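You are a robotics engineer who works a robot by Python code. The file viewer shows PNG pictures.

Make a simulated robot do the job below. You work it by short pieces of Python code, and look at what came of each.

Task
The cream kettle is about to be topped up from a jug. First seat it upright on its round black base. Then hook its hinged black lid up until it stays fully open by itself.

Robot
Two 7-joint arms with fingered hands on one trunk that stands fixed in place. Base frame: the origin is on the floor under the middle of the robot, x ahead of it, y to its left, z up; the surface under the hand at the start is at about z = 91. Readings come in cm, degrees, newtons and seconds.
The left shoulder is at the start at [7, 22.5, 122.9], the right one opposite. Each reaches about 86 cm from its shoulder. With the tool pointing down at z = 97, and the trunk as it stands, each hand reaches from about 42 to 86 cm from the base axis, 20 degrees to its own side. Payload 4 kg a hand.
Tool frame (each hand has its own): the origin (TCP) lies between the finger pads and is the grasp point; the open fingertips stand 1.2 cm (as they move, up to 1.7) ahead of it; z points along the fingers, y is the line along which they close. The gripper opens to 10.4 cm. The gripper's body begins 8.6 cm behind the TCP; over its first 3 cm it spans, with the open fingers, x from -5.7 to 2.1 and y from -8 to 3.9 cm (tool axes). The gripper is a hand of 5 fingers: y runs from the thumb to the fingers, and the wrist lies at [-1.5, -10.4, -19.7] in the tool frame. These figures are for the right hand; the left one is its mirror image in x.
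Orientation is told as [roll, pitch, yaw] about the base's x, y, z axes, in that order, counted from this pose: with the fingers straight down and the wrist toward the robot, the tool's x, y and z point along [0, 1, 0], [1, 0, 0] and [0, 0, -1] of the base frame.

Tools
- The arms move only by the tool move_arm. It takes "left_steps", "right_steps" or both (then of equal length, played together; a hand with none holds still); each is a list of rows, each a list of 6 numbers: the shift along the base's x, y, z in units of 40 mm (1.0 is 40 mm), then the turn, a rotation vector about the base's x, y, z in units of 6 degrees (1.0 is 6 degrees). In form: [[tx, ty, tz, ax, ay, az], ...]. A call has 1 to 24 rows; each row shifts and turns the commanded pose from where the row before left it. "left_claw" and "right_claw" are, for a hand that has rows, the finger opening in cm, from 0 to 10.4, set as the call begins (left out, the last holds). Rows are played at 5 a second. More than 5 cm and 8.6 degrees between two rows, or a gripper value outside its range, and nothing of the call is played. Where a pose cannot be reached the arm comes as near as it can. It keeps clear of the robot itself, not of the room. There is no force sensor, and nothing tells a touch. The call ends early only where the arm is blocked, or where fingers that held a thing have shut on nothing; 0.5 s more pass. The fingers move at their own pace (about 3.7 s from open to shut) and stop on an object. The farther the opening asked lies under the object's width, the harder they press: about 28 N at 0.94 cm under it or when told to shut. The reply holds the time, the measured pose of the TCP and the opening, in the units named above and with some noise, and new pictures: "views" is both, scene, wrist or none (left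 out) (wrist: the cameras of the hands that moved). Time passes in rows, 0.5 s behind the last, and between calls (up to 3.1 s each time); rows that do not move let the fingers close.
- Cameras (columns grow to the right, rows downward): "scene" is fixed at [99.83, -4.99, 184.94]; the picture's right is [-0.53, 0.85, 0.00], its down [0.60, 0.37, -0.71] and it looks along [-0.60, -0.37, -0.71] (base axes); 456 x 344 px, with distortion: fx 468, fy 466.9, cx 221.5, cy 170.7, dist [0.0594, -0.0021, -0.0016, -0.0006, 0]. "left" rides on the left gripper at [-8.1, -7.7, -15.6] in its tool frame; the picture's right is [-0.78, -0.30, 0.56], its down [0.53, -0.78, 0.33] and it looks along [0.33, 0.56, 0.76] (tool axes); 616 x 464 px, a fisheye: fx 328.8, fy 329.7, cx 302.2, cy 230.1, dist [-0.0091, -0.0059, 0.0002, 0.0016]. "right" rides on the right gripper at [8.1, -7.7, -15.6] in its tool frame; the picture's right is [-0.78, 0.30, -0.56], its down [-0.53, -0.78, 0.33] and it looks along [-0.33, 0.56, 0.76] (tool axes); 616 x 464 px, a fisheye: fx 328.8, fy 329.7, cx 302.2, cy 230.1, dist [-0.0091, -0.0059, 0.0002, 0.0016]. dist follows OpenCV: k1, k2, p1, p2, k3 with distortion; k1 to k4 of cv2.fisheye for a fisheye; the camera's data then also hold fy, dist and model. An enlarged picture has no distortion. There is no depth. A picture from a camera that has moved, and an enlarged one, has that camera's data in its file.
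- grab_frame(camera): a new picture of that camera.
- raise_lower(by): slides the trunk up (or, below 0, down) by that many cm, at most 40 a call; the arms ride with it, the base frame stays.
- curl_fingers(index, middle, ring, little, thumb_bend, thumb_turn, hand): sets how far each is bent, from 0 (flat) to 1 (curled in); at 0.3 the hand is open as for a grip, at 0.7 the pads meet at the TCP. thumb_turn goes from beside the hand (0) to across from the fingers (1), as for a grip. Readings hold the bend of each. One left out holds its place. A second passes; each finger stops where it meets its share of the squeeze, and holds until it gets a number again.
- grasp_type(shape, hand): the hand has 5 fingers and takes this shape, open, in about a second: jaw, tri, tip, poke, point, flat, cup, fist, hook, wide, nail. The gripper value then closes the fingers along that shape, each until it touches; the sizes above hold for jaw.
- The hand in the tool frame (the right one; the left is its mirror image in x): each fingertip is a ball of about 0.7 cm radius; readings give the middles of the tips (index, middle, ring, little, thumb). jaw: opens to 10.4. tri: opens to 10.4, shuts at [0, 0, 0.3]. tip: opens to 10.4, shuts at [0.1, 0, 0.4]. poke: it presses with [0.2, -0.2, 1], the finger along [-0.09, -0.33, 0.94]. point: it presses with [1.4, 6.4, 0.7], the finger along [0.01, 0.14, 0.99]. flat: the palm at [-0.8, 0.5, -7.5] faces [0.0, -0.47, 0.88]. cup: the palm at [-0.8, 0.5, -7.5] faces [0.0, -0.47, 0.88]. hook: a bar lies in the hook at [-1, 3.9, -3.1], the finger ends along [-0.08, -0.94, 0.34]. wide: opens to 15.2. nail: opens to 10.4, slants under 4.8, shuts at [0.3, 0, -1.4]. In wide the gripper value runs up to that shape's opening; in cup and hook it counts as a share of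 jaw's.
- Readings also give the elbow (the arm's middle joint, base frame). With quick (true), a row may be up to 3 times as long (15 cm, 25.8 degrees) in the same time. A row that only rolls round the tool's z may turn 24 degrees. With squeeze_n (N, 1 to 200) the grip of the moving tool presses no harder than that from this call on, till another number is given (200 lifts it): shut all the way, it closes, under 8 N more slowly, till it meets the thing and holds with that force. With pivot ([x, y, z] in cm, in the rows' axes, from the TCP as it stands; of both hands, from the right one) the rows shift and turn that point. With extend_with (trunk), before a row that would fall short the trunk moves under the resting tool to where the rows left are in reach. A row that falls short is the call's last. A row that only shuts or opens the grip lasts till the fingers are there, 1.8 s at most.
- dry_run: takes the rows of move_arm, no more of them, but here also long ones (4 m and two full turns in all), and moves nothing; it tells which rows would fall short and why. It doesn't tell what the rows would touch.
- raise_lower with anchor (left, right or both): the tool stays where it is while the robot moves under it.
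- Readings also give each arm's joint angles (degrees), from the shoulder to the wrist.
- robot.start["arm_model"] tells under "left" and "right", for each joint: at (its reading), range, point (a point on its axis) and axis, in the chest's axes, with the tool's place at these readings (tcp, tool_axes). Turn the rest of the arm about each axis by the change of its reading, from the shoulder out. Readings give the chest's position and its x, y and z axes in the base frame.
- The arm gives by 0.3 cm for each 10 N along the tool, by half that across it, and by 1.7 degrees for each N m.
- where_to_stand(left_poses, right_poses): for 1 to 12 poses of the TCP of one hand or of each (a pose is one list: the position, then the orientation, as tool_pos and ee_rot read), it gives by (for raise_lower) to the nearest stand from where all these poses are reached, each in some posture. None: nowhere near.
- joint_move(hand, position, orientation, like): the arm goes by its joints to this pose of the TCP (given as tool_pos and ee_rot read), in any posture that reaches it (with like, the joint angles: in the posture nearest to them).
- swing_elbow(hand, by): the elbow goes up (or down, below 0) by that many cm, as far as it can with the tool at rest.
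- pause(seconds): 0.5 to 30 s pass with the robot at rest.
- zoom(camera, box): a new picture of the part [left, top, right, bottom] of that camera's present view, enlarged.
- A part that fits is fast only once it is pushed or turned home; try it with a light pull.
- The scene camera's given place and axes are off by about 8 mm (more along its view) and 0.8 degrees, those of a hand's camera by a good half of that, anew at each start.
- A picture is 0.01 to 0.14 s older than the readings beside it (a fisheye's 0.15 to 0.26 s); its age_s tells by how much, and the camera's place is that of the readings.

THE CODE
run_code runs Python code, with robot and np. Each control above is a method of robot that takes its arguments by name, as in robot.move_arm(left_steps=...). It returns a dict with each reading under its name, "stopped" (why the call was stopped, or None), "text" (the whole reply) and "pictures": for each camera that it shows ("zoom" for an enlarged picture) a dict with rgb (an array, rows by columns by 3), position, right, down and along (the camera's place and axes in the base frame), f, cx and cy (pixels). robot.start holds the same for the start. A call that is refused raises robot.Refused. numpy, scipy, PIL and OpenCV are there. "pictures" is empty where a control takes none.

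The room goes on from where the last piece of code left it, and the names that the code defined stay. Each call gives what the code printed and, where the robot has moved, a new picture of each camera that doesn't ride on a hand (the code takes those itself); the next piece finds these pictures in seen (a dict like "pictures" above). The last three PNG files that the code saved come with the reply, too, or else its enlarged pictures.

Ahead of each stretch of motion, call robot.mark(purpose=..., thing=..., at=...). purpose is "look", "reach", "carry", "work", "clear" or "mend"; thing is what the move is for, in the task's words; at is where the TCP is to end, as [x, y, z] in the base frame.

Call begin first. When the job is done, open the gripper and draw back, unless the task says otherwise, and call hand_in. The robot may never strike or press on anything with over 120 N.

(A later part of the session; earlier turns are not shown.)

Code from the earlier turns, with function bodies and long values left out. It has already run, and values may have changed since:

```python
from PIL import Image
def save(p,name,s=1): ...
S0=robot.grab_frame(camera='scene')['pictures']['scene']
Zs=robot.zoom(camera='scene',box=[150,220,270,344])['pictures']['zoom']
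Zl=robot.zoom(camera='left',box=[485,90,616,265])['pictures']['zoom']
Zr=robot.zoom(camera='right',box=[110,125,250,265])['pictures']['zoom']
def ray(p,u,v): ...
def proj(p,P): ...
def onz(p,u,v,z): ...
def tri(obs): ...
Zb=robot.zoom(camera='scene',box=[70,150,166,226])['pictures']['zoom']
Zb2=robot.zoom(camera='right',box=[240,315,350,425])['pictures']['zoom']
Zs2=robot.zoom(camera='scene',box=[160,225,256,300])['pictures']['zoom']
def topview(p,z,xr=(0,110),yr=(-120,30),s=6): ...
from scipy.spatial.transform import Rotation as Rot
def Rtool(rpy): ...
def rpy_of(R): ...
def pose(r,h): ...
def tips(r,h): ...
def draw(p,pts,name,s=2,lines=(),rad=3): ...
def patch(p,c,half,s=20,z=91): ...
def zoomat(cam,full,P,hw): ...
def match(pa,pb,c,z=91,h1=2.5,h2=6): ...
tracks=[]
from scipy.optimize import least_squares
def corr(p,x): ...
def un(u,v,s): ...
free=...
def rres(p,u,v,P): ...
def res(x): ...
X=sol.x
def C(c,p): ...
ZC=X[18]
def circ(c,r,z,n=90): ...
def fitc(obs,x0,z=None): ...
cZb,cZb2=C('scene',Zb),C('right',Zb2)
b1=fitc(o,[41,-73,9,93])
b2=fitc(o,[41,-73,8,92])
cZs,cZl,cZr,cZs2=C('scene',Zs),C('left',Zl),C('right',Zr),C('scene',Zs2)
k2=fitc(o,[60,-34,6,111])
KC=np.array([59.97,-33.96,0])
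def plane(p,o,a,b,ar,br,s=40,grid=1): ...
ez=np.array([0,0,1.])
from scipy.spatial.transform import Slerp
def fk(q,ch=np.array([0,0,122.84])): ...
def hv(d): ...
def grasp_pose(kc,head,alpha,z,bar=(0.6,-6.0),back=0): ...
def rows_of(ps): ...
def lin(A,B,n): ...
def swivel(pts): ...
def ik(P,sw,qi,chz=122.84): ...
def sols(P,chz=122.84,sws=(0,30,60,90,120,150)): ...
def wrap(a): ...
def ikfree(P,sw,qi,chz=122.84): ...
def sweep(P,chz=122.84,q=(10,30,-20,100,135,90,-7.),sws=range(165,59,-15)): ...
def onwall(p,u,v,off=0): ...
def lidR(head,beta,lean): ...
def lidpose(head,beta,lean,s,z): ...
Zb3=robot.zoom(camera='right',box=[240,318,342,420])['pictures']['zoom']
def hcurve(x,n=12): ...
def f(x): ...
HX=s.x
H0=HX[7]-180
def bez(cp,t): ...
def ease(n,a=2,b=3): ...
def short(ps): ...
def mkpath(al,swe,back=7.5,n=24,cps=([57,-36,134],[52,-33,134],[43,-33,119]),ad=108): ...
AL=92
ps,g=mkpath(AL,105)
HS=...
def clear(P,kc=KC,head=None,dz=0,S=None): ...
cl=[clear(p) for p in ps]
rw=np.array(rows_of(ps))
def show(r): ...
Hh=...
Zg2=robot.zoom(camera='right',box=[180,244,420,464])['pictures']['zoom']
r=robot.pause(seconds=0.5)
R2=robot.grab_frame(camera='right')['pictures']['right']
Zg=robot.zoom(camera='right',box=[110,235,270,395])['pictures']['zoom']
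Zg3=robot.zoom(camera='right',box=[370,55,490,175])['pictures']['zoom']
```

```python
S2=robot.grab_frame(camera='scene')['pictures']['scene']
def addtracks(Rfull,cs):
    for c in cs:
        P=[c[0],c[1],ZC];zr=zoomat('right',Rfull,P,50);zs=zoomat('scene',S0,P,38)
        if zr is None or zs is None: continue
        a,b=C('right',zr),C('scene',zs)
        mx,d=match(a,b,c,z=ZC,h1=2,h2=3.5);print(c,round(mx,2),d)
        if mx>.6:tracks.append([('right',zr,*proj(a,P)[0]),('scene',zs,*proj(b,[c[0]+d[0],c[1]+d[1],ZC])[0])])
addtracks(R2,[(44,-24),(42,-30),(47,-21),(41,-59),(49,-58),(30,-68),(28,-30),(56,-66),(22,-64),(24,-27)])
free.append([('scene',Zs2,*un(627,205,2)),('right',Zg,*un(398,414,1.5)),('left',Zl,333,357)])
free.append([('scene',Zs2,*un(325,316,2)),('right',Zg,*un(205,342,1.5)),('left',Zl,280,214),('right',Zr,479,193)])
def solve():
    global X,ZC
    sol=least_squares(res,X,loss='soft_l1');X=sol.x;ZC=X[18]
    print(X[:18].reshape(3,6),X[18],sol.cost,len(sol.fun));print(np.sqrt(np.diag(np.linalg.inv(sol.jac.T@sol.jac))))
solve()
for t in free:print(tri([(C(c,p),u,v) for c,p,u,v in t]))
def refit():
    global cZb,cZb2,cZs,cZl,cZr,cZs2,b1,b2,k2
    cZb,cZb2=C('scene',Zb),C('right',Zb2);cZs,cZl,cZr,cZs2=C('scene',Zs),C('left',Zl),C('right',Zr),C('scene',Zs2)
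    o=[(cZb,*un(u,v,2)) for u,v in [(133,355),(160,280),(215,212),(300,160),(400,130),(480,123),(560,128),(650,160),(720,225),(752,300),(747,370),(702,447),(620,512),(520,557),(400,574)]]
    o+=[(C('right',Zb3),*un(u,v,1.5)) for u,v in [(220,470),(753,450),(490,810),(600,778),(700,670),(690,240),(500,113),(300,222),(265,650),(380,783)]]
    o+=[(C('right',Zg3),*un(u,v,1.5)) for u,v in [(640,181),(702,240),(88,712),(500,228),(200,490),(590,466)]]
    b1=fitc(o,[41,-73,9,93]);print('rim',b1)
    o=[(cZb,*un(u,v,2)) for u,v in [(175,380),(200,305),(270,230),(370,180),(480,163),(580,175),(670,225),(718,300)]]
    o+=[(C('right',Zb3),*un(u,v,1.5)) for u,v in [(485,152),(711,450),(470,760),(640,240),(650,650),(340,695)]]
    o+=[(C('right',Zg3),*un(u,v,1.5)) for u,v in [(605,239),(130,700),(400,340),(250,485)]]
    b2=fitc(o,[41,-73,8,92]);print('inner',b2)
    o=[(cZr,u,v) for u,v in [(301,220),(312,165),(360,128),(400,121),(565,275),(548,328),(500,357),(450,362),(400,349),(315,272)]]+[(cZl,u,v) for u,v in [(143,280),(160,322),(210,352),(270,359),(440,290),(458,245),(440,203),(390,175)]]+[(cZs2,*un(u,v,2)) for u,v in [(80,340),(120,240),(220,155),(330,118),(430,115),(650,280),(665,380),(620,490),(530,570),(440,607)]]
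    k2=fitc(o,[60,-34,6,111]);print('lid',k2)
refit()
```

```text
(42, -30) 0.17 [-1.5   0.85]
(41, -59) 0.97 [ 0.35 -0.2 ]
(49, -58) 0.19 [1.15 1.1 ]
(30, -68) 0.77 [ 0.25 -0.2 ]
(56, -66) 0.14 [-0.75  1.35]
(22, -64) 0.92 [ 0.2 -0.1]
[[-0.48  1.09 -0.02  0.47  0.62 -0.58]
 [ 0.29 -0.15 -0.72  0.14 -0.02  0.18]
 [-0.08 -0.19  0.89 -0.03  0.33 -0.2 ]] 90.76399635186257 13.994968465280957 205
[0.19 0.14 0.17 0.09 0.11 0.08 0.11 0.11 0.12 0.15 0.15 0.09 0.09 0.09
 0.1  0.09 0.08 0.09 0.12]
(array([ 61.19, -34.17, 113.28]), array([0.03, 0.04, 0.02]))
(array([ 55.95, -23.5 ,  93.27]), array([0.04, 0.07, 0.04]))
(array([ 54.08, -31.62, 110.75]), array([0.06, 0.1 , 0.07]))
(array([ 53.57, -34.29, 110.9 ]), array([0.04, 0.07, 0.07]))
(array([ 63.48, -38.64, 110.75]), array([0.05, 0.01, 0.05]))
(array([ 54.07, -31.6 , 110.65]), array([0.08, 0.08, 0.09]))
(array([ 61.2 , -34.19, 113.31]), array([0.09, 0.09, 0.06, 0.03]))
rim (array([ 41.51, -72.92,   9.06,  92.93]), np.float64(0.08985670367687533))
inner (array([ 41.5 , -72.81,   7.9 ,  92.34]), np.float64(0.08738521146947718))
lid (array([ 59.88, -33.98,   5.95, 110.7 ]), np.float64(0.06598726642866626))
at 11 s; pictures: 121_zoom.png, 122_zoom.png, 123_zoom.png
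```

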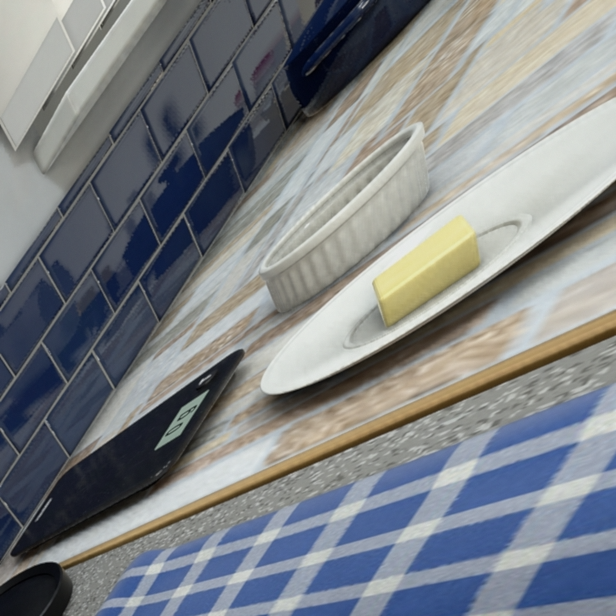

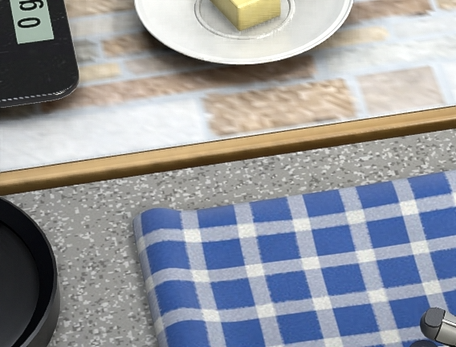

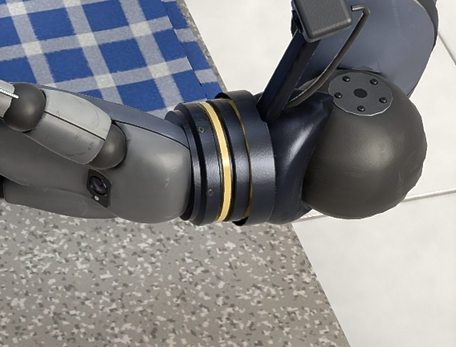

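```python
KC=np.array([59.89,-33.97,0]);BC=np.array([41.5,-72.85,0]);HX[0]-=.2;HX[3]-=.3
g=grasp_pose(KC,H0,AL,105.3,bar=(0.55,-5.95))
cur=pose(r,'right')
ps=[cur]+[(cur[0]+(g[0]-cur[0])*e,cur[1]) for e in ease(6,1,3)]
robot.mark(purpose='reach',thing='cream kettle',at=[float(v) for v in g[0]])
r=robot.move_arm(right_steps=rows_of(ps));show(r);print(g[0])
def kmodel(kc,head,dz=0):
    c=hcurve(HX);return [kc+c[:,:1]*hv(head+180)+(c[:,1:]+dz)*ez,circ(kc,5.95,110.7+dz),circ(kc,7.7,ZC+dz)]
z=robot.zoom(camera='scene',box=[205,205,300,290])['pictures']['zoom'];draw(C('scene',z),tips(r,'right'),'a.png',2,kmodel(KC,H0))
z=robot.zoom(camera='left',box=[530,160,616,300])['pictures']['zoom'];draw(C('left',z),tips(r,'right'),'b.png',1.5,kmodel(KC,H0))
R3=robot.grab_frame(camera='right')['pictures']['right'];draw(C('right',R3),tips(r,'right'),'c.png',2,kmodel(KC,H0))
```

```text
{'stopped': None, 't': 12.6, 'right_tool_pos': [53.61, -32.59, 105.51], 'right_ee_rot': [90.1, 0.0, -101.6], 'right_gripper_width': 4.01, 'right_bend': [0.59, 0.53, 0.57, 0.67, 0.75, 0.13], 'right_fingertips': [[0.8, 3.26, -1.56], [-1.02, 3.7, -1.01], [-2.89, 3.08, -1.47], [-4.68, 2.1, -3.09], [4.93, 4.78, -4.13]], 'right_joint angles': [-2.5, 13.2, -19.3, 103.1, 103.8, 70.2, -6.4], 'right_elbow': [7.59, -29.3, 102.8], 'chest position': [-0.09, -0.06, 134.91]}
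[ 53.7  -32.57 105.3 ]
at 13 s; pictures: scene, a.png, b.png, c.png
```

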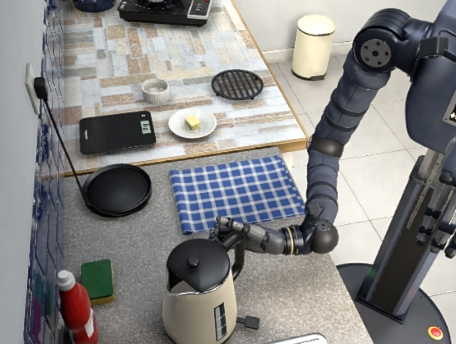

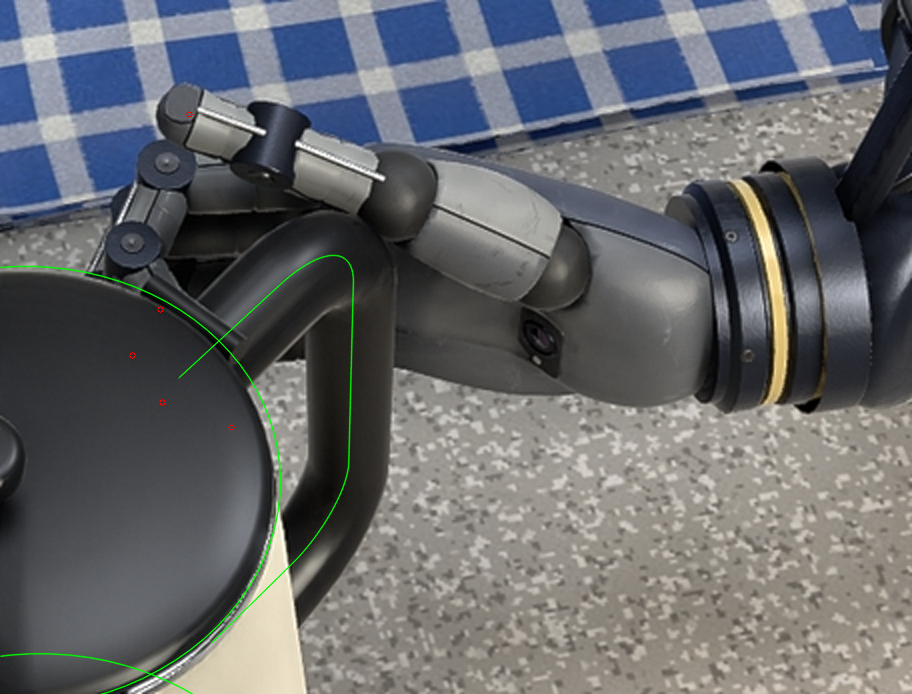

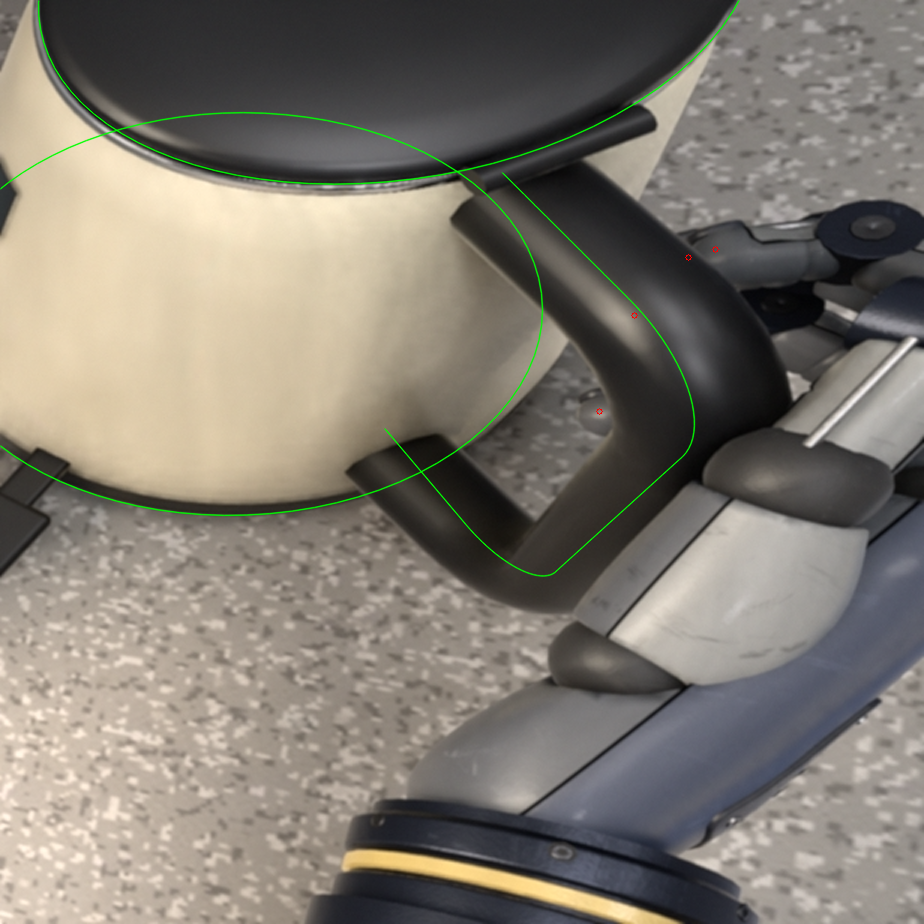

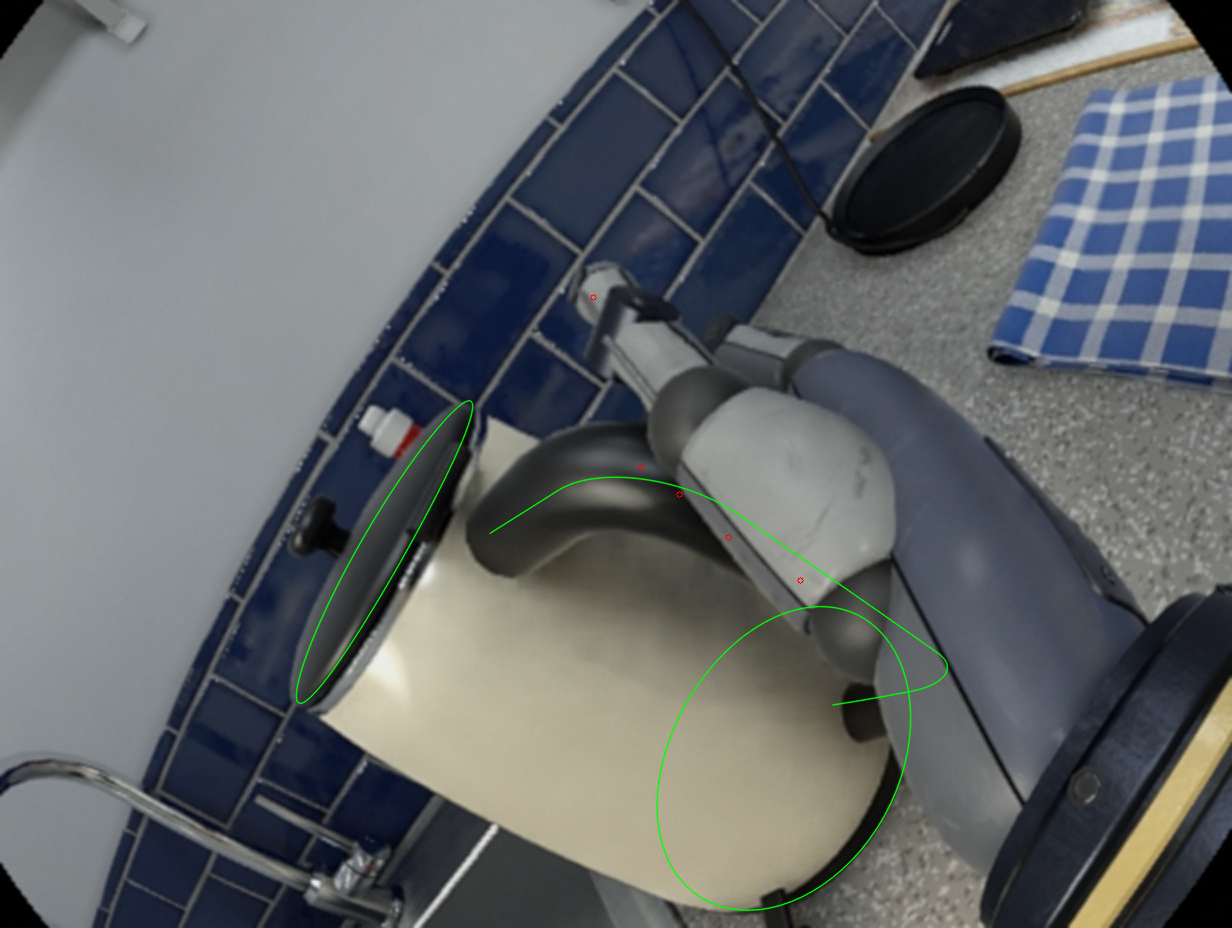

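```python
robot.mark(purpose='reach',thing='cream kettle',at=[float(v) for v in g[0]])
r=robot.move_arm(right_steps=[[0]*6]*4,right_claw=0);show(r)
def look3(kc=KC,head=H0,dz=0):
    z=robot.zoom(camera='scene',box=[155,205,300,344])['pictures']['zoom'];draw(C('scene',z),tips(r,'right'),'a.png',2.5,kmodel(kc,head,dz))
    z=robot.zoom(camera='left',box=[510,100,616,290])['pictures']['zoom'];draw(C('left',z),tips(r,'right'),'b.png',1.5,kmodel(kc,head,dz))
    R3=robot.grab_frame(camera='right')['pictures']['right'];draw(C('right',R3),tips(r,'right'),'c.png',2,kmodel(kc,head,dz))
look3()
```

```text
{'stopped': None, 't': 15.3, 'right_tool_pos': [53.94, -32.61, 105.49], 'right_ee_rot': [91.0, -0.2, -101.4], 'right_gripper_width': 1.16, 'right_bend': [0.87, 0.89, 0.87, 0.82, 0.75, 0.12], 'right_fingertips': [[0.67, 0.53, -4.19], [-1.03, 0.23, -4.29], [-2.73, 0.23, -4.4], [-4.37, 0.28, -4.6], [5.19, 4.75, -4.17]], 'right_joint angles': [-2.2, 13.4, -19.4, 102.5, 103.0, 70.0, -5.3], 'right_elbow': [7.7, -29.5, 102.71], 'chest position': [0.07, -0.12, 134.99]}
at 15 s; pictures: scene, a.png, b.png, c.png
```

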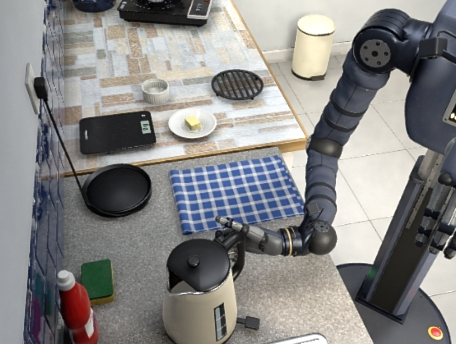

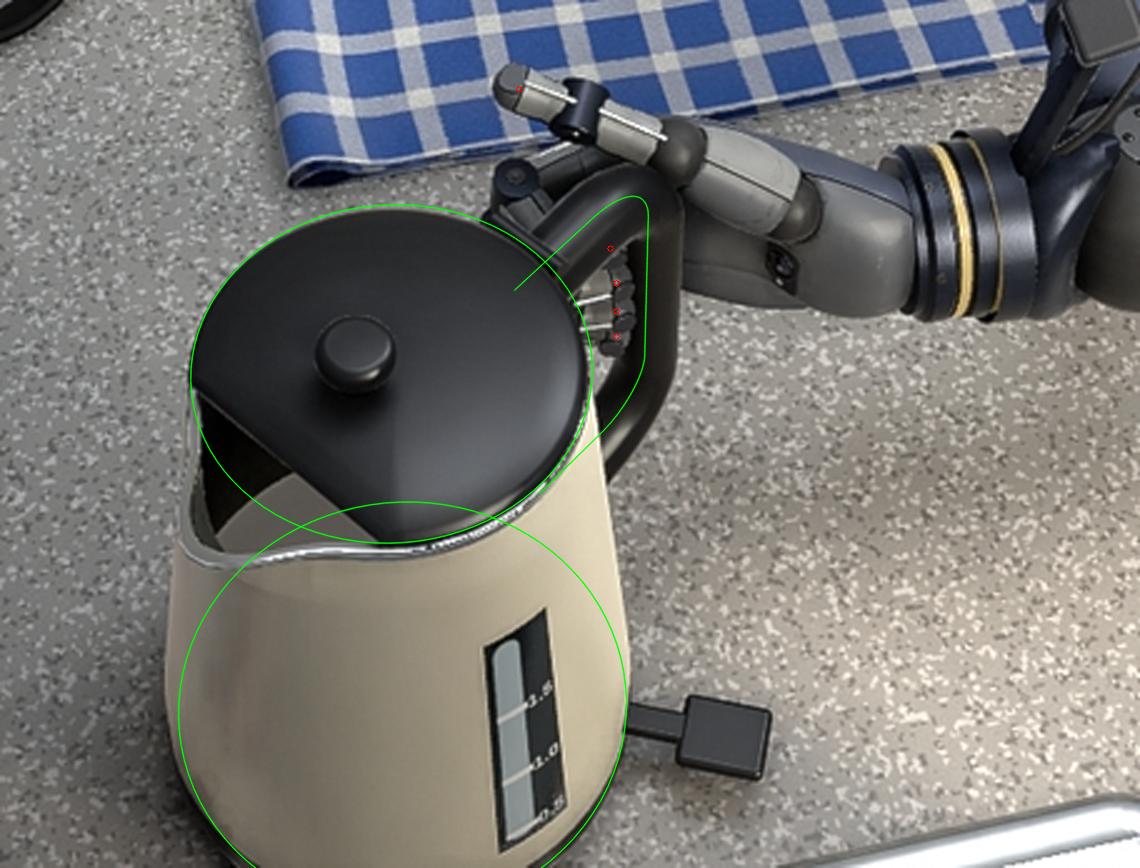

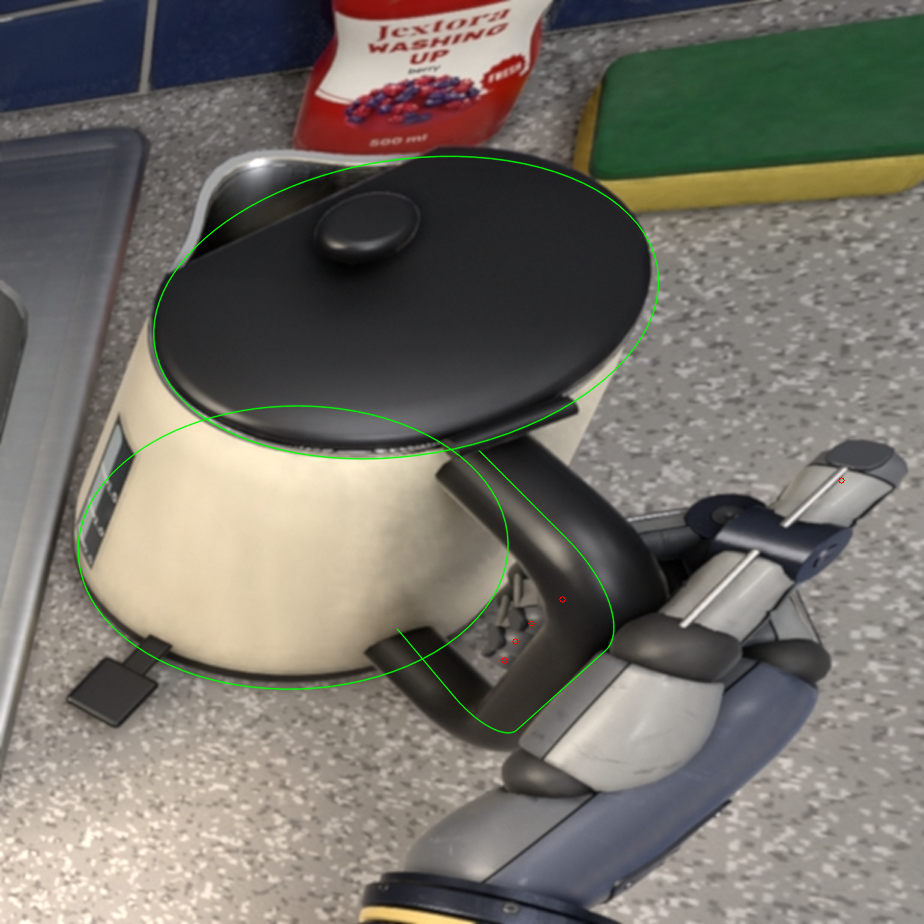

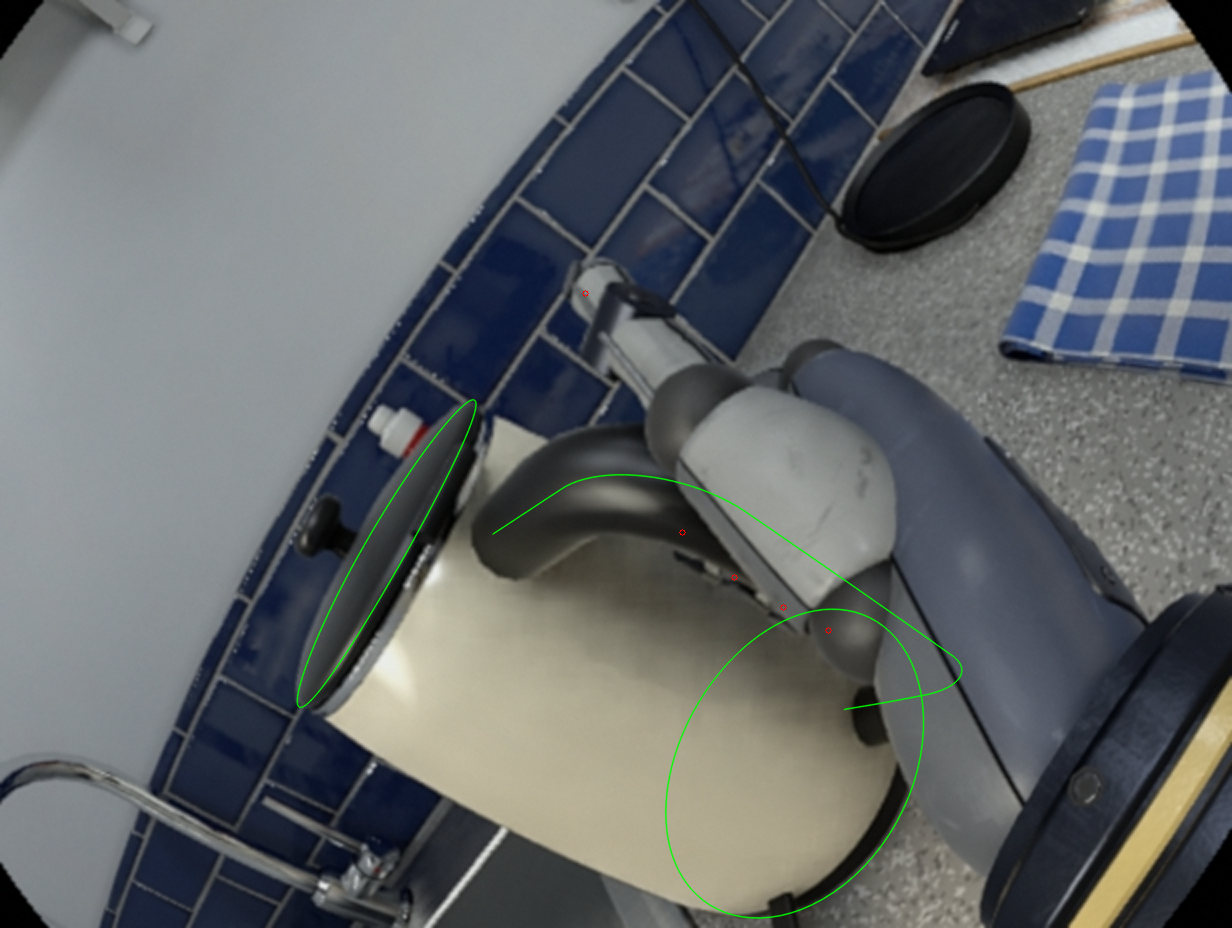

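```python
robot.mark(purpose='carry',thing='cream kettle',at=[53.7,-32.6,109.0])
e=np.diff(np.r_[0,ease(6,2,1)])
r=robot.move_arm(right_steps=[[0,0,float(3.5*x/4),0,0,0] for x in e]);show(r)
look3(dz=3.3)
```

```text
{'stopped': None, 't': 17.0, 'right_tool_pos': [53.92, -32.5, 108.59], 'right_ee_rot': [89.2, 0.0, -101.8], 'right_gripper_width': 0.86, 'right_bend': [0.88, 0.92, 0.91, 0.86, 0.75, 0.13], 'right_fingertips': [[0.68, 0.37, -4.26], [-0.96, 0.09, -4.64], [-2.69, -0.17, -5.04], [-4.4, -0.12, -4.91], [5.15, 4.8, -4.13]], 'right_joint angles': [-1.8, 12.7, -18.1, 108.8, 106.8, 70.8, -14.2], 'right_elbow': [8.05, -29.2, 102.36], 'chest position': [0.21, -0.24, 134.88]}
at 17 s; pictures: scene, a.png, b.png, c.png
```

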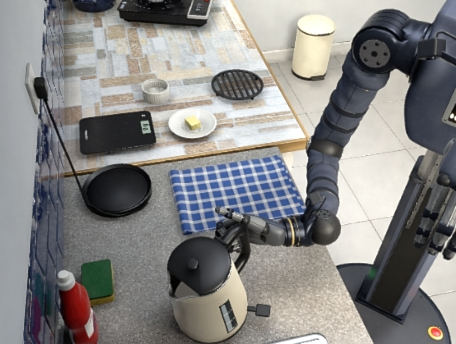

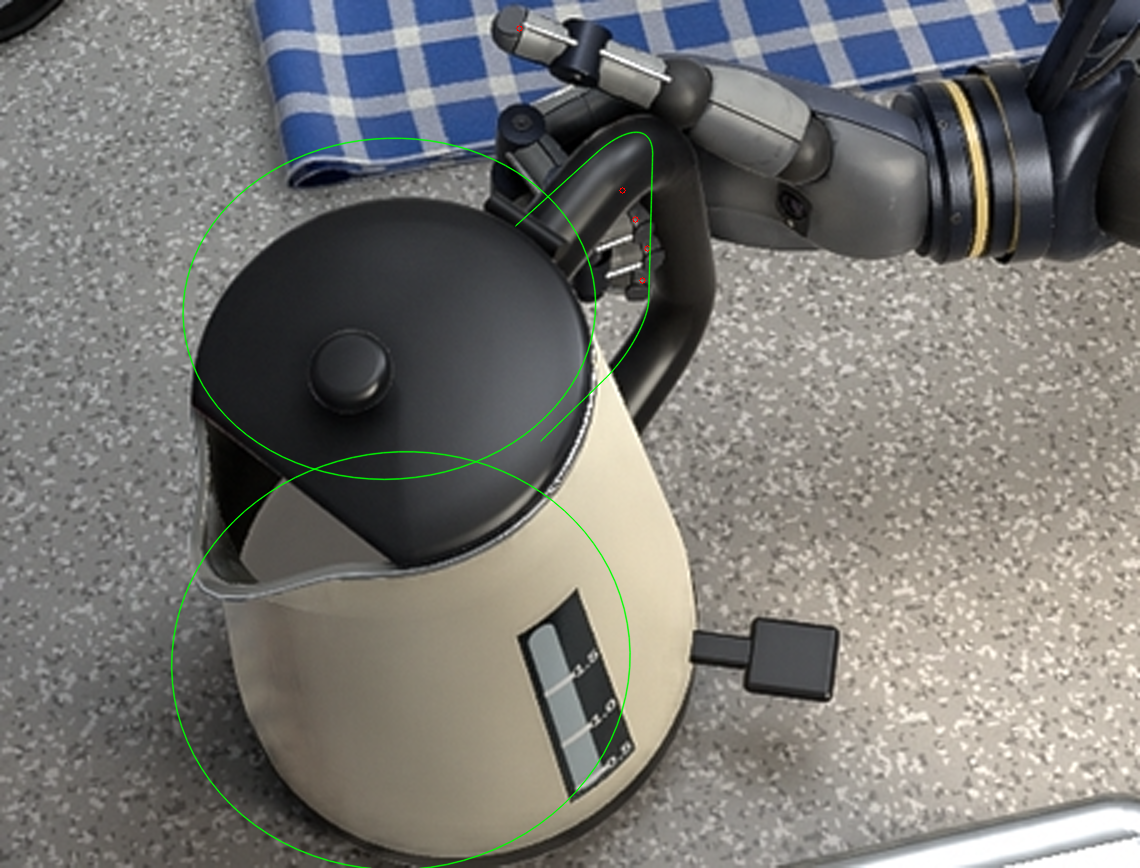

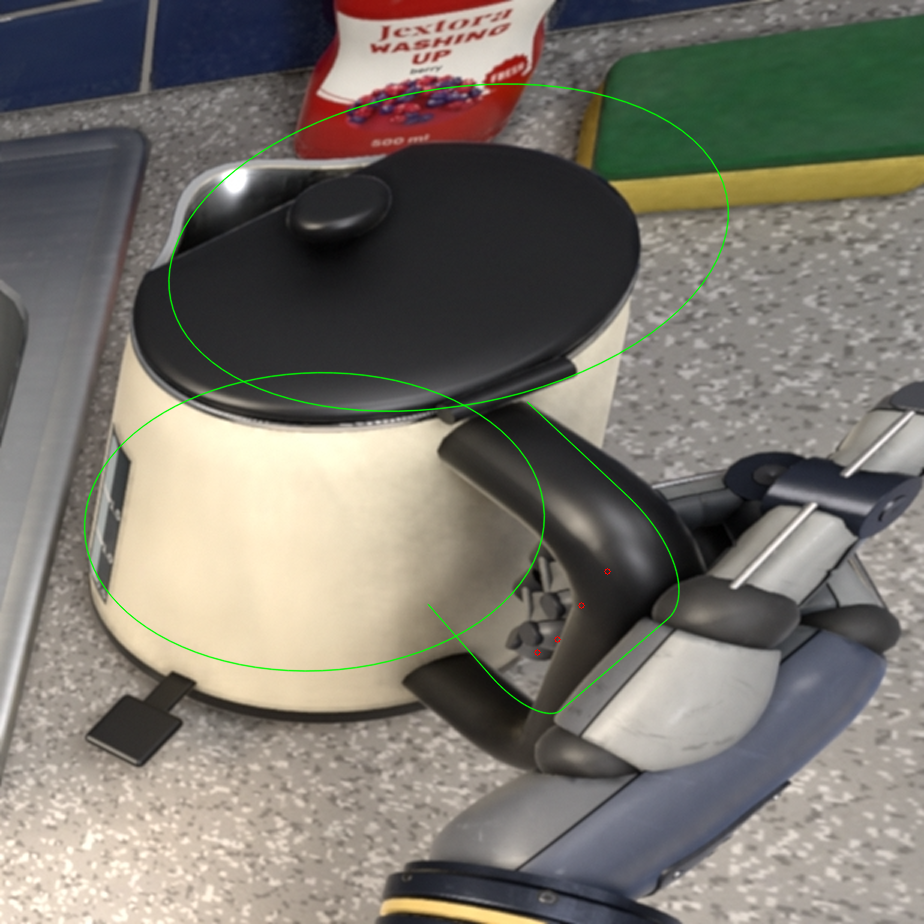

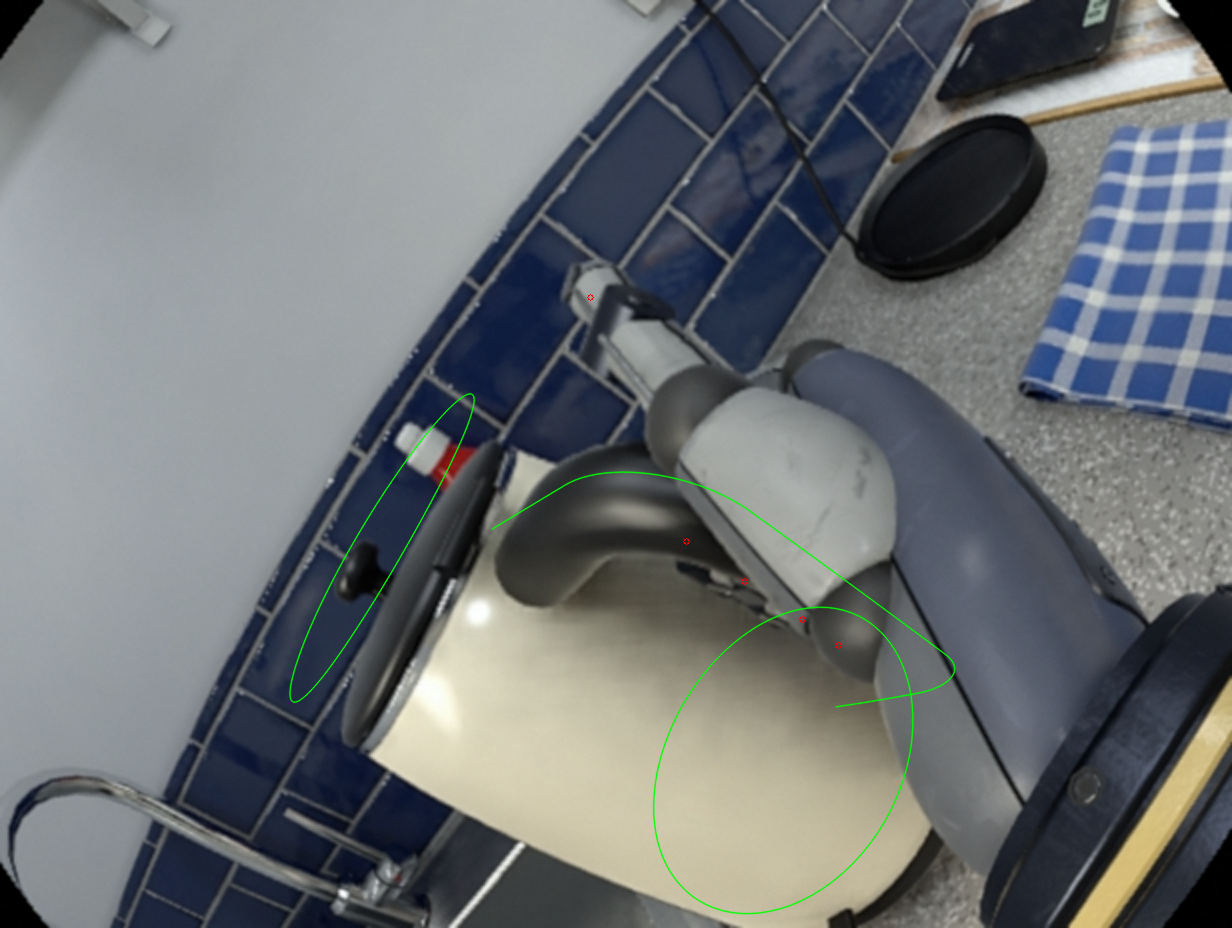

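```python
RK0=Rot.from_euler('z',H0,degrees=True).as_matrix();K0=KC+ez*ZC
def tok(P):return RK0.T@(np.array(P)-K0)
cA=tri([(cZs2,*un(372,613,2)),(cZl,150,250),(cZr,432,125)]);print(cA)
KM={'knob':tok([61.2,-34.19,113.31]),'hA':tok([54.07,-31.6,110.65]),'cB':tok([63.48,-38.64,110.75]),'cA':tok(cA[0]),'sw':tok([55.95,-23.5,93.27])};print(KM)
def kfit(obs,x0):
    def f(x):
        R=Rot.from_euler('xyz',x[3:],degrees=True).as_matrix()
        return np.concatenate([rres(p,u,v,x[:3]+R@KM[n]) for p,n,u,v in obs])
    s=least_squares(f,x0);print('pose',s.x,'rms',np.std(s.fun));return s.x
def km(x):
    R=Rot.from_euler('xyz',x[3:],degrees=True).as_matrix()
    return [x[:3]+(l-K0)@RK0@R.T for l in kmodel(KC,H0)]
def pics():
    global PS,PL,PR
    PS=C('scene',robot.zoom(camera='scene',box=[155,205,300,344])['pictures']['zoom'])
    PL=C('left',robot.zoom(camera='left',box=[510,100,616,290])['pictures']['zoom'])
    PR=C('right',robot.grab_frame(camera='right')['pictures']['right'])
pics()
def O(p,s,**k):return [(p,n,*un(*uv,s)) for n,uv in k.items()]
kx=kfit(O(PS,2.5,knob=(349,367),hA=(562,246),cB=(192,405),cA=(397,568),sw=(793,655))+O(PL,1.5,knob=(340,203),hA=(449,413),sw=(134,729),cA=(147,272),cB=(402,150))+O(PR,2,knob=(346,570),hA=(447,570)),np.r_[K0,0,0,H0])
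M=km(kx);print('lowest',M[2][:,2].min(),ZC)
p,R=pose(r,'right');print(((M[0]-p)@R)[[6,12,20,28,36,42,48,54,60,66]])
draw(PS,[],'a.png',2.5,M)
z=robot.zoom(camera='scene',box=[215,215,275,275])['pictures']['zoom'];Image.fromarray((255*(np.asarray(z['rgb'])/255.)**.6).astype(np.uint8)).resize((1140,868),Image.LANCZOS).save('b.png')
```

```text
(array([ 64.86, -30.73, 110.74]), array([0.07, 0.08, 0.12]))
{'knob': array([ 1.33,  0.  , 22.55]), 'hA': array([-6.13,  1.36, 19.89]), 'cB': array([ 4.32, -4.  , 19.99]), 'cA': array([ 4.35,  4.03, 19.98]), 'sw': array([-5.63,  9.66,  2.51])}
pose [ 57.79 -32.67  92.11   1.15   8.81  -7.81] rms 0.09228337145231223
lowest 90.92547443652674 90.76399635186257
[[ 2.48  0.06 -0.85]
 [ 2.72  0.18 -2.51]
 [ 2.5   0.28 -4.11]
 [ 1.48  0.34 -5.38]
 [ 0.16  0.35 -5.9 ]
 [-1.23  0.35 -6.16]
 [-2.62  0.34 -6.42]
 [-4.01  0.33 -6.68]
 [-5.4   0.32 -6.93]
 [-6.79  0.31 -7.19]]
at 17 s; pictures: a.png, b.png
```

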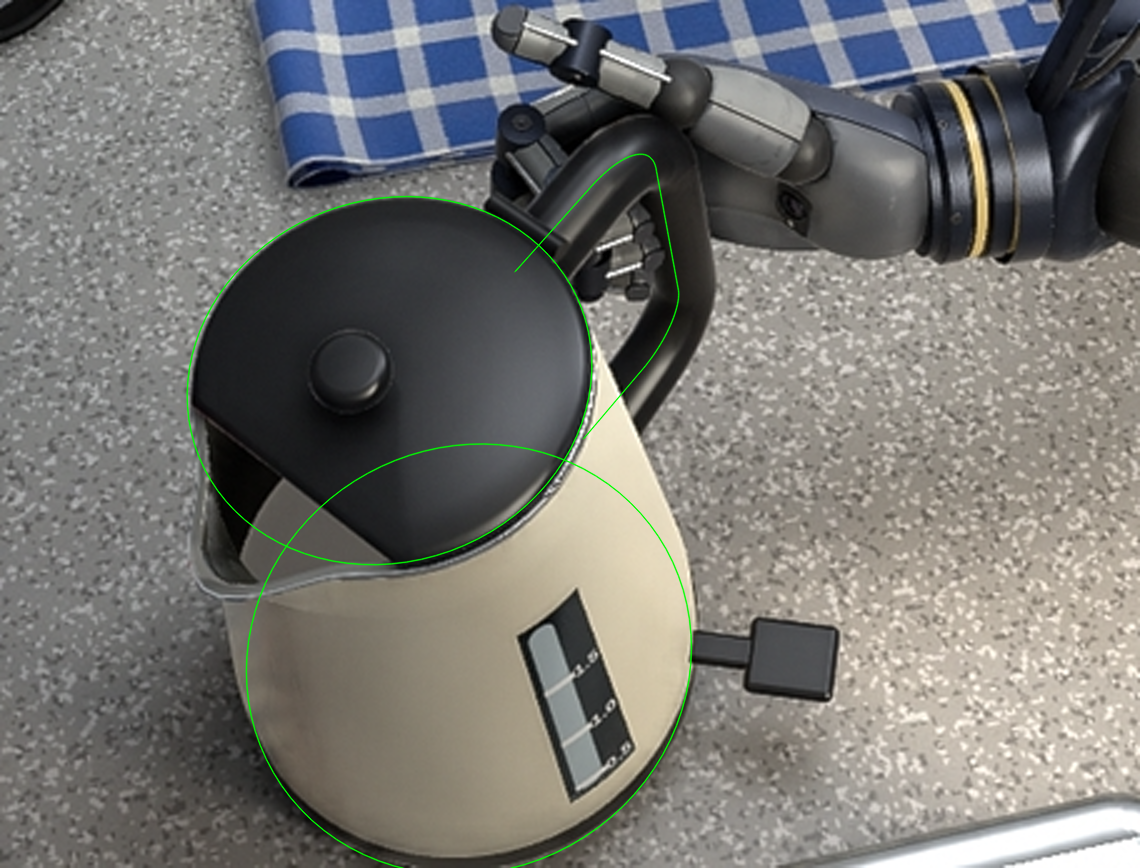

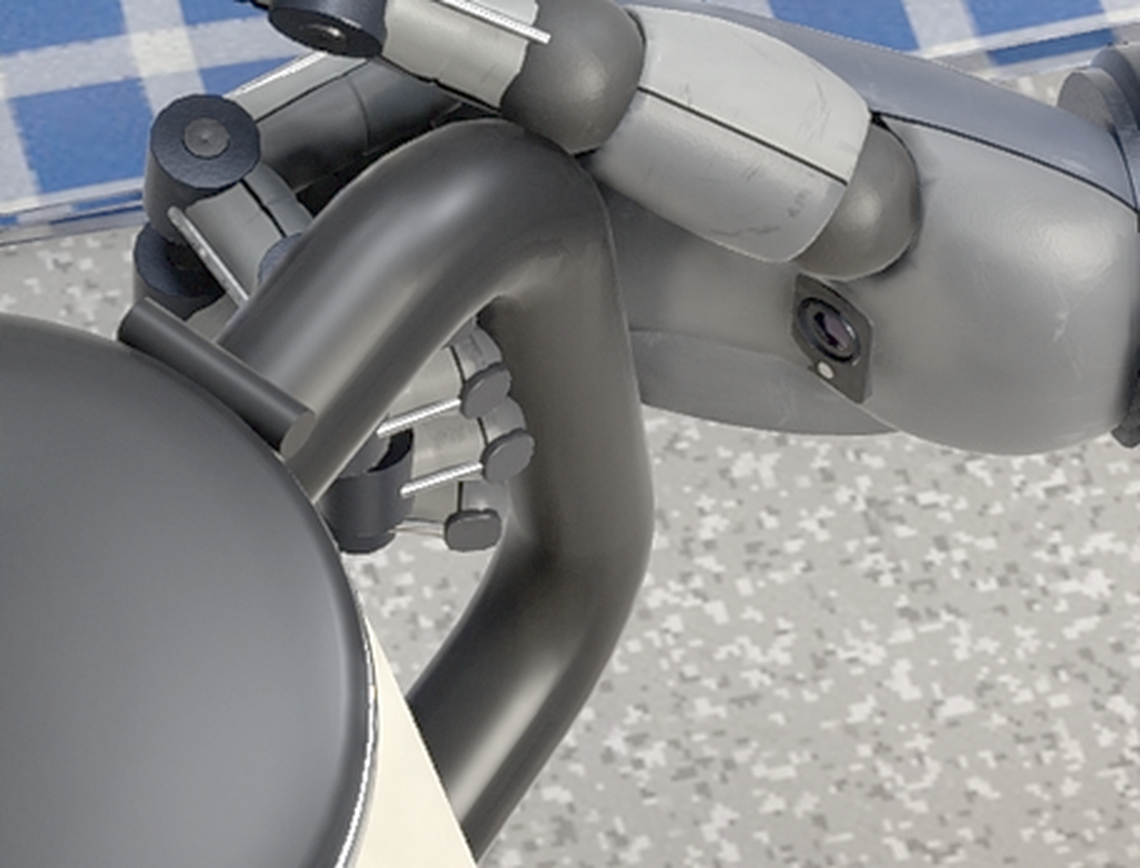

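```python
def KR(x):return Rot.from_euler('xyz',x[3:],degrees=True).as_matrix()
def tool_for(kx_now,cur,kx_des):
    D=KR(kx_des)@KR(kx_now).T
    return kx_des[:3]+D@(cur[0]-kx_now[:3]),D@cur[1]
def path(A,B,es):
    s=Slerp([0,1],Rot.from_matrix([A[1],B[1]]))
    return [A]+[(A[0]+(B[0]-A[0])*t,s(min(1,t)).as_matrix()) for t in es]
cur=pose(r,'right')
des=np.array([59.3,-34.2,ZC+4.5,0,0,-7.5])
T=tool_for(kx,cur,des);print(T[0],rpy_of(T[1]),T[0]+T[1]@[-1.5,-10.4,-19.7])
ps=path(cur,T,ease(7,2,2))
pl=tool_for(kx,cur,np.array([*BC[:2],96,0,0,18]));pl2=tool_for(kx,cur,np.array([*BC[:2],92,0,0,18]))
s_=short(ps+lin(T,pl,8)+[pl2]);print(s_,pl2[0]+pl2[1]@[-1.5,-10.4,-19.7])
if s_.startswith('every'):
    robot.mark(purpose='carry',thing='cream kettle',at=[float(v) for v in T[0]])
    r=robot.move_arm(right_steps=rows_of(ps));show(r)
    pics();M=km(des)
    draw(PS,[],'a.png',2.5,M);draw(PL,[],'b.png',1.5,M);draw(PR,[],'c.png',2,M)
```

```text
[ 53.02 -33.42 110.96] [  98.07   -0.54 -101.44] [ 36.16 -19.44 106.61]
every row is in reach [ 14.26 -69.49 103.35]
{'stopped': None, 't': 19.6, 'right_tool_pos': [52.93, -33.52, 111.37], 'right_ee_rot': [98.6, -0.6, -101.5], 'right_gripper_width': 0.61, 'right_bend': [0.89, 0.93, 0.92, 0.9, 0.75, 0.13], 'right_fingertips': [[0.7, 0.19, -4.27], [-1.03, -0.08, -4.71], [-2.73, -0.21, -5.11], [-4.44, -0.35, -5.46], [5.15, 4.8, -4.13]], 'right_joint angles': [-3.0, 15.1, -18.0, 109.0, 99.7, 69.7, -4.5], 'right_elbow': [7.12, -30.48, 102.67], 'chest position': [0.22, -0.25, 134.89]}
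at 20 s; pictures: scene, a.png, b.png, c.png
```

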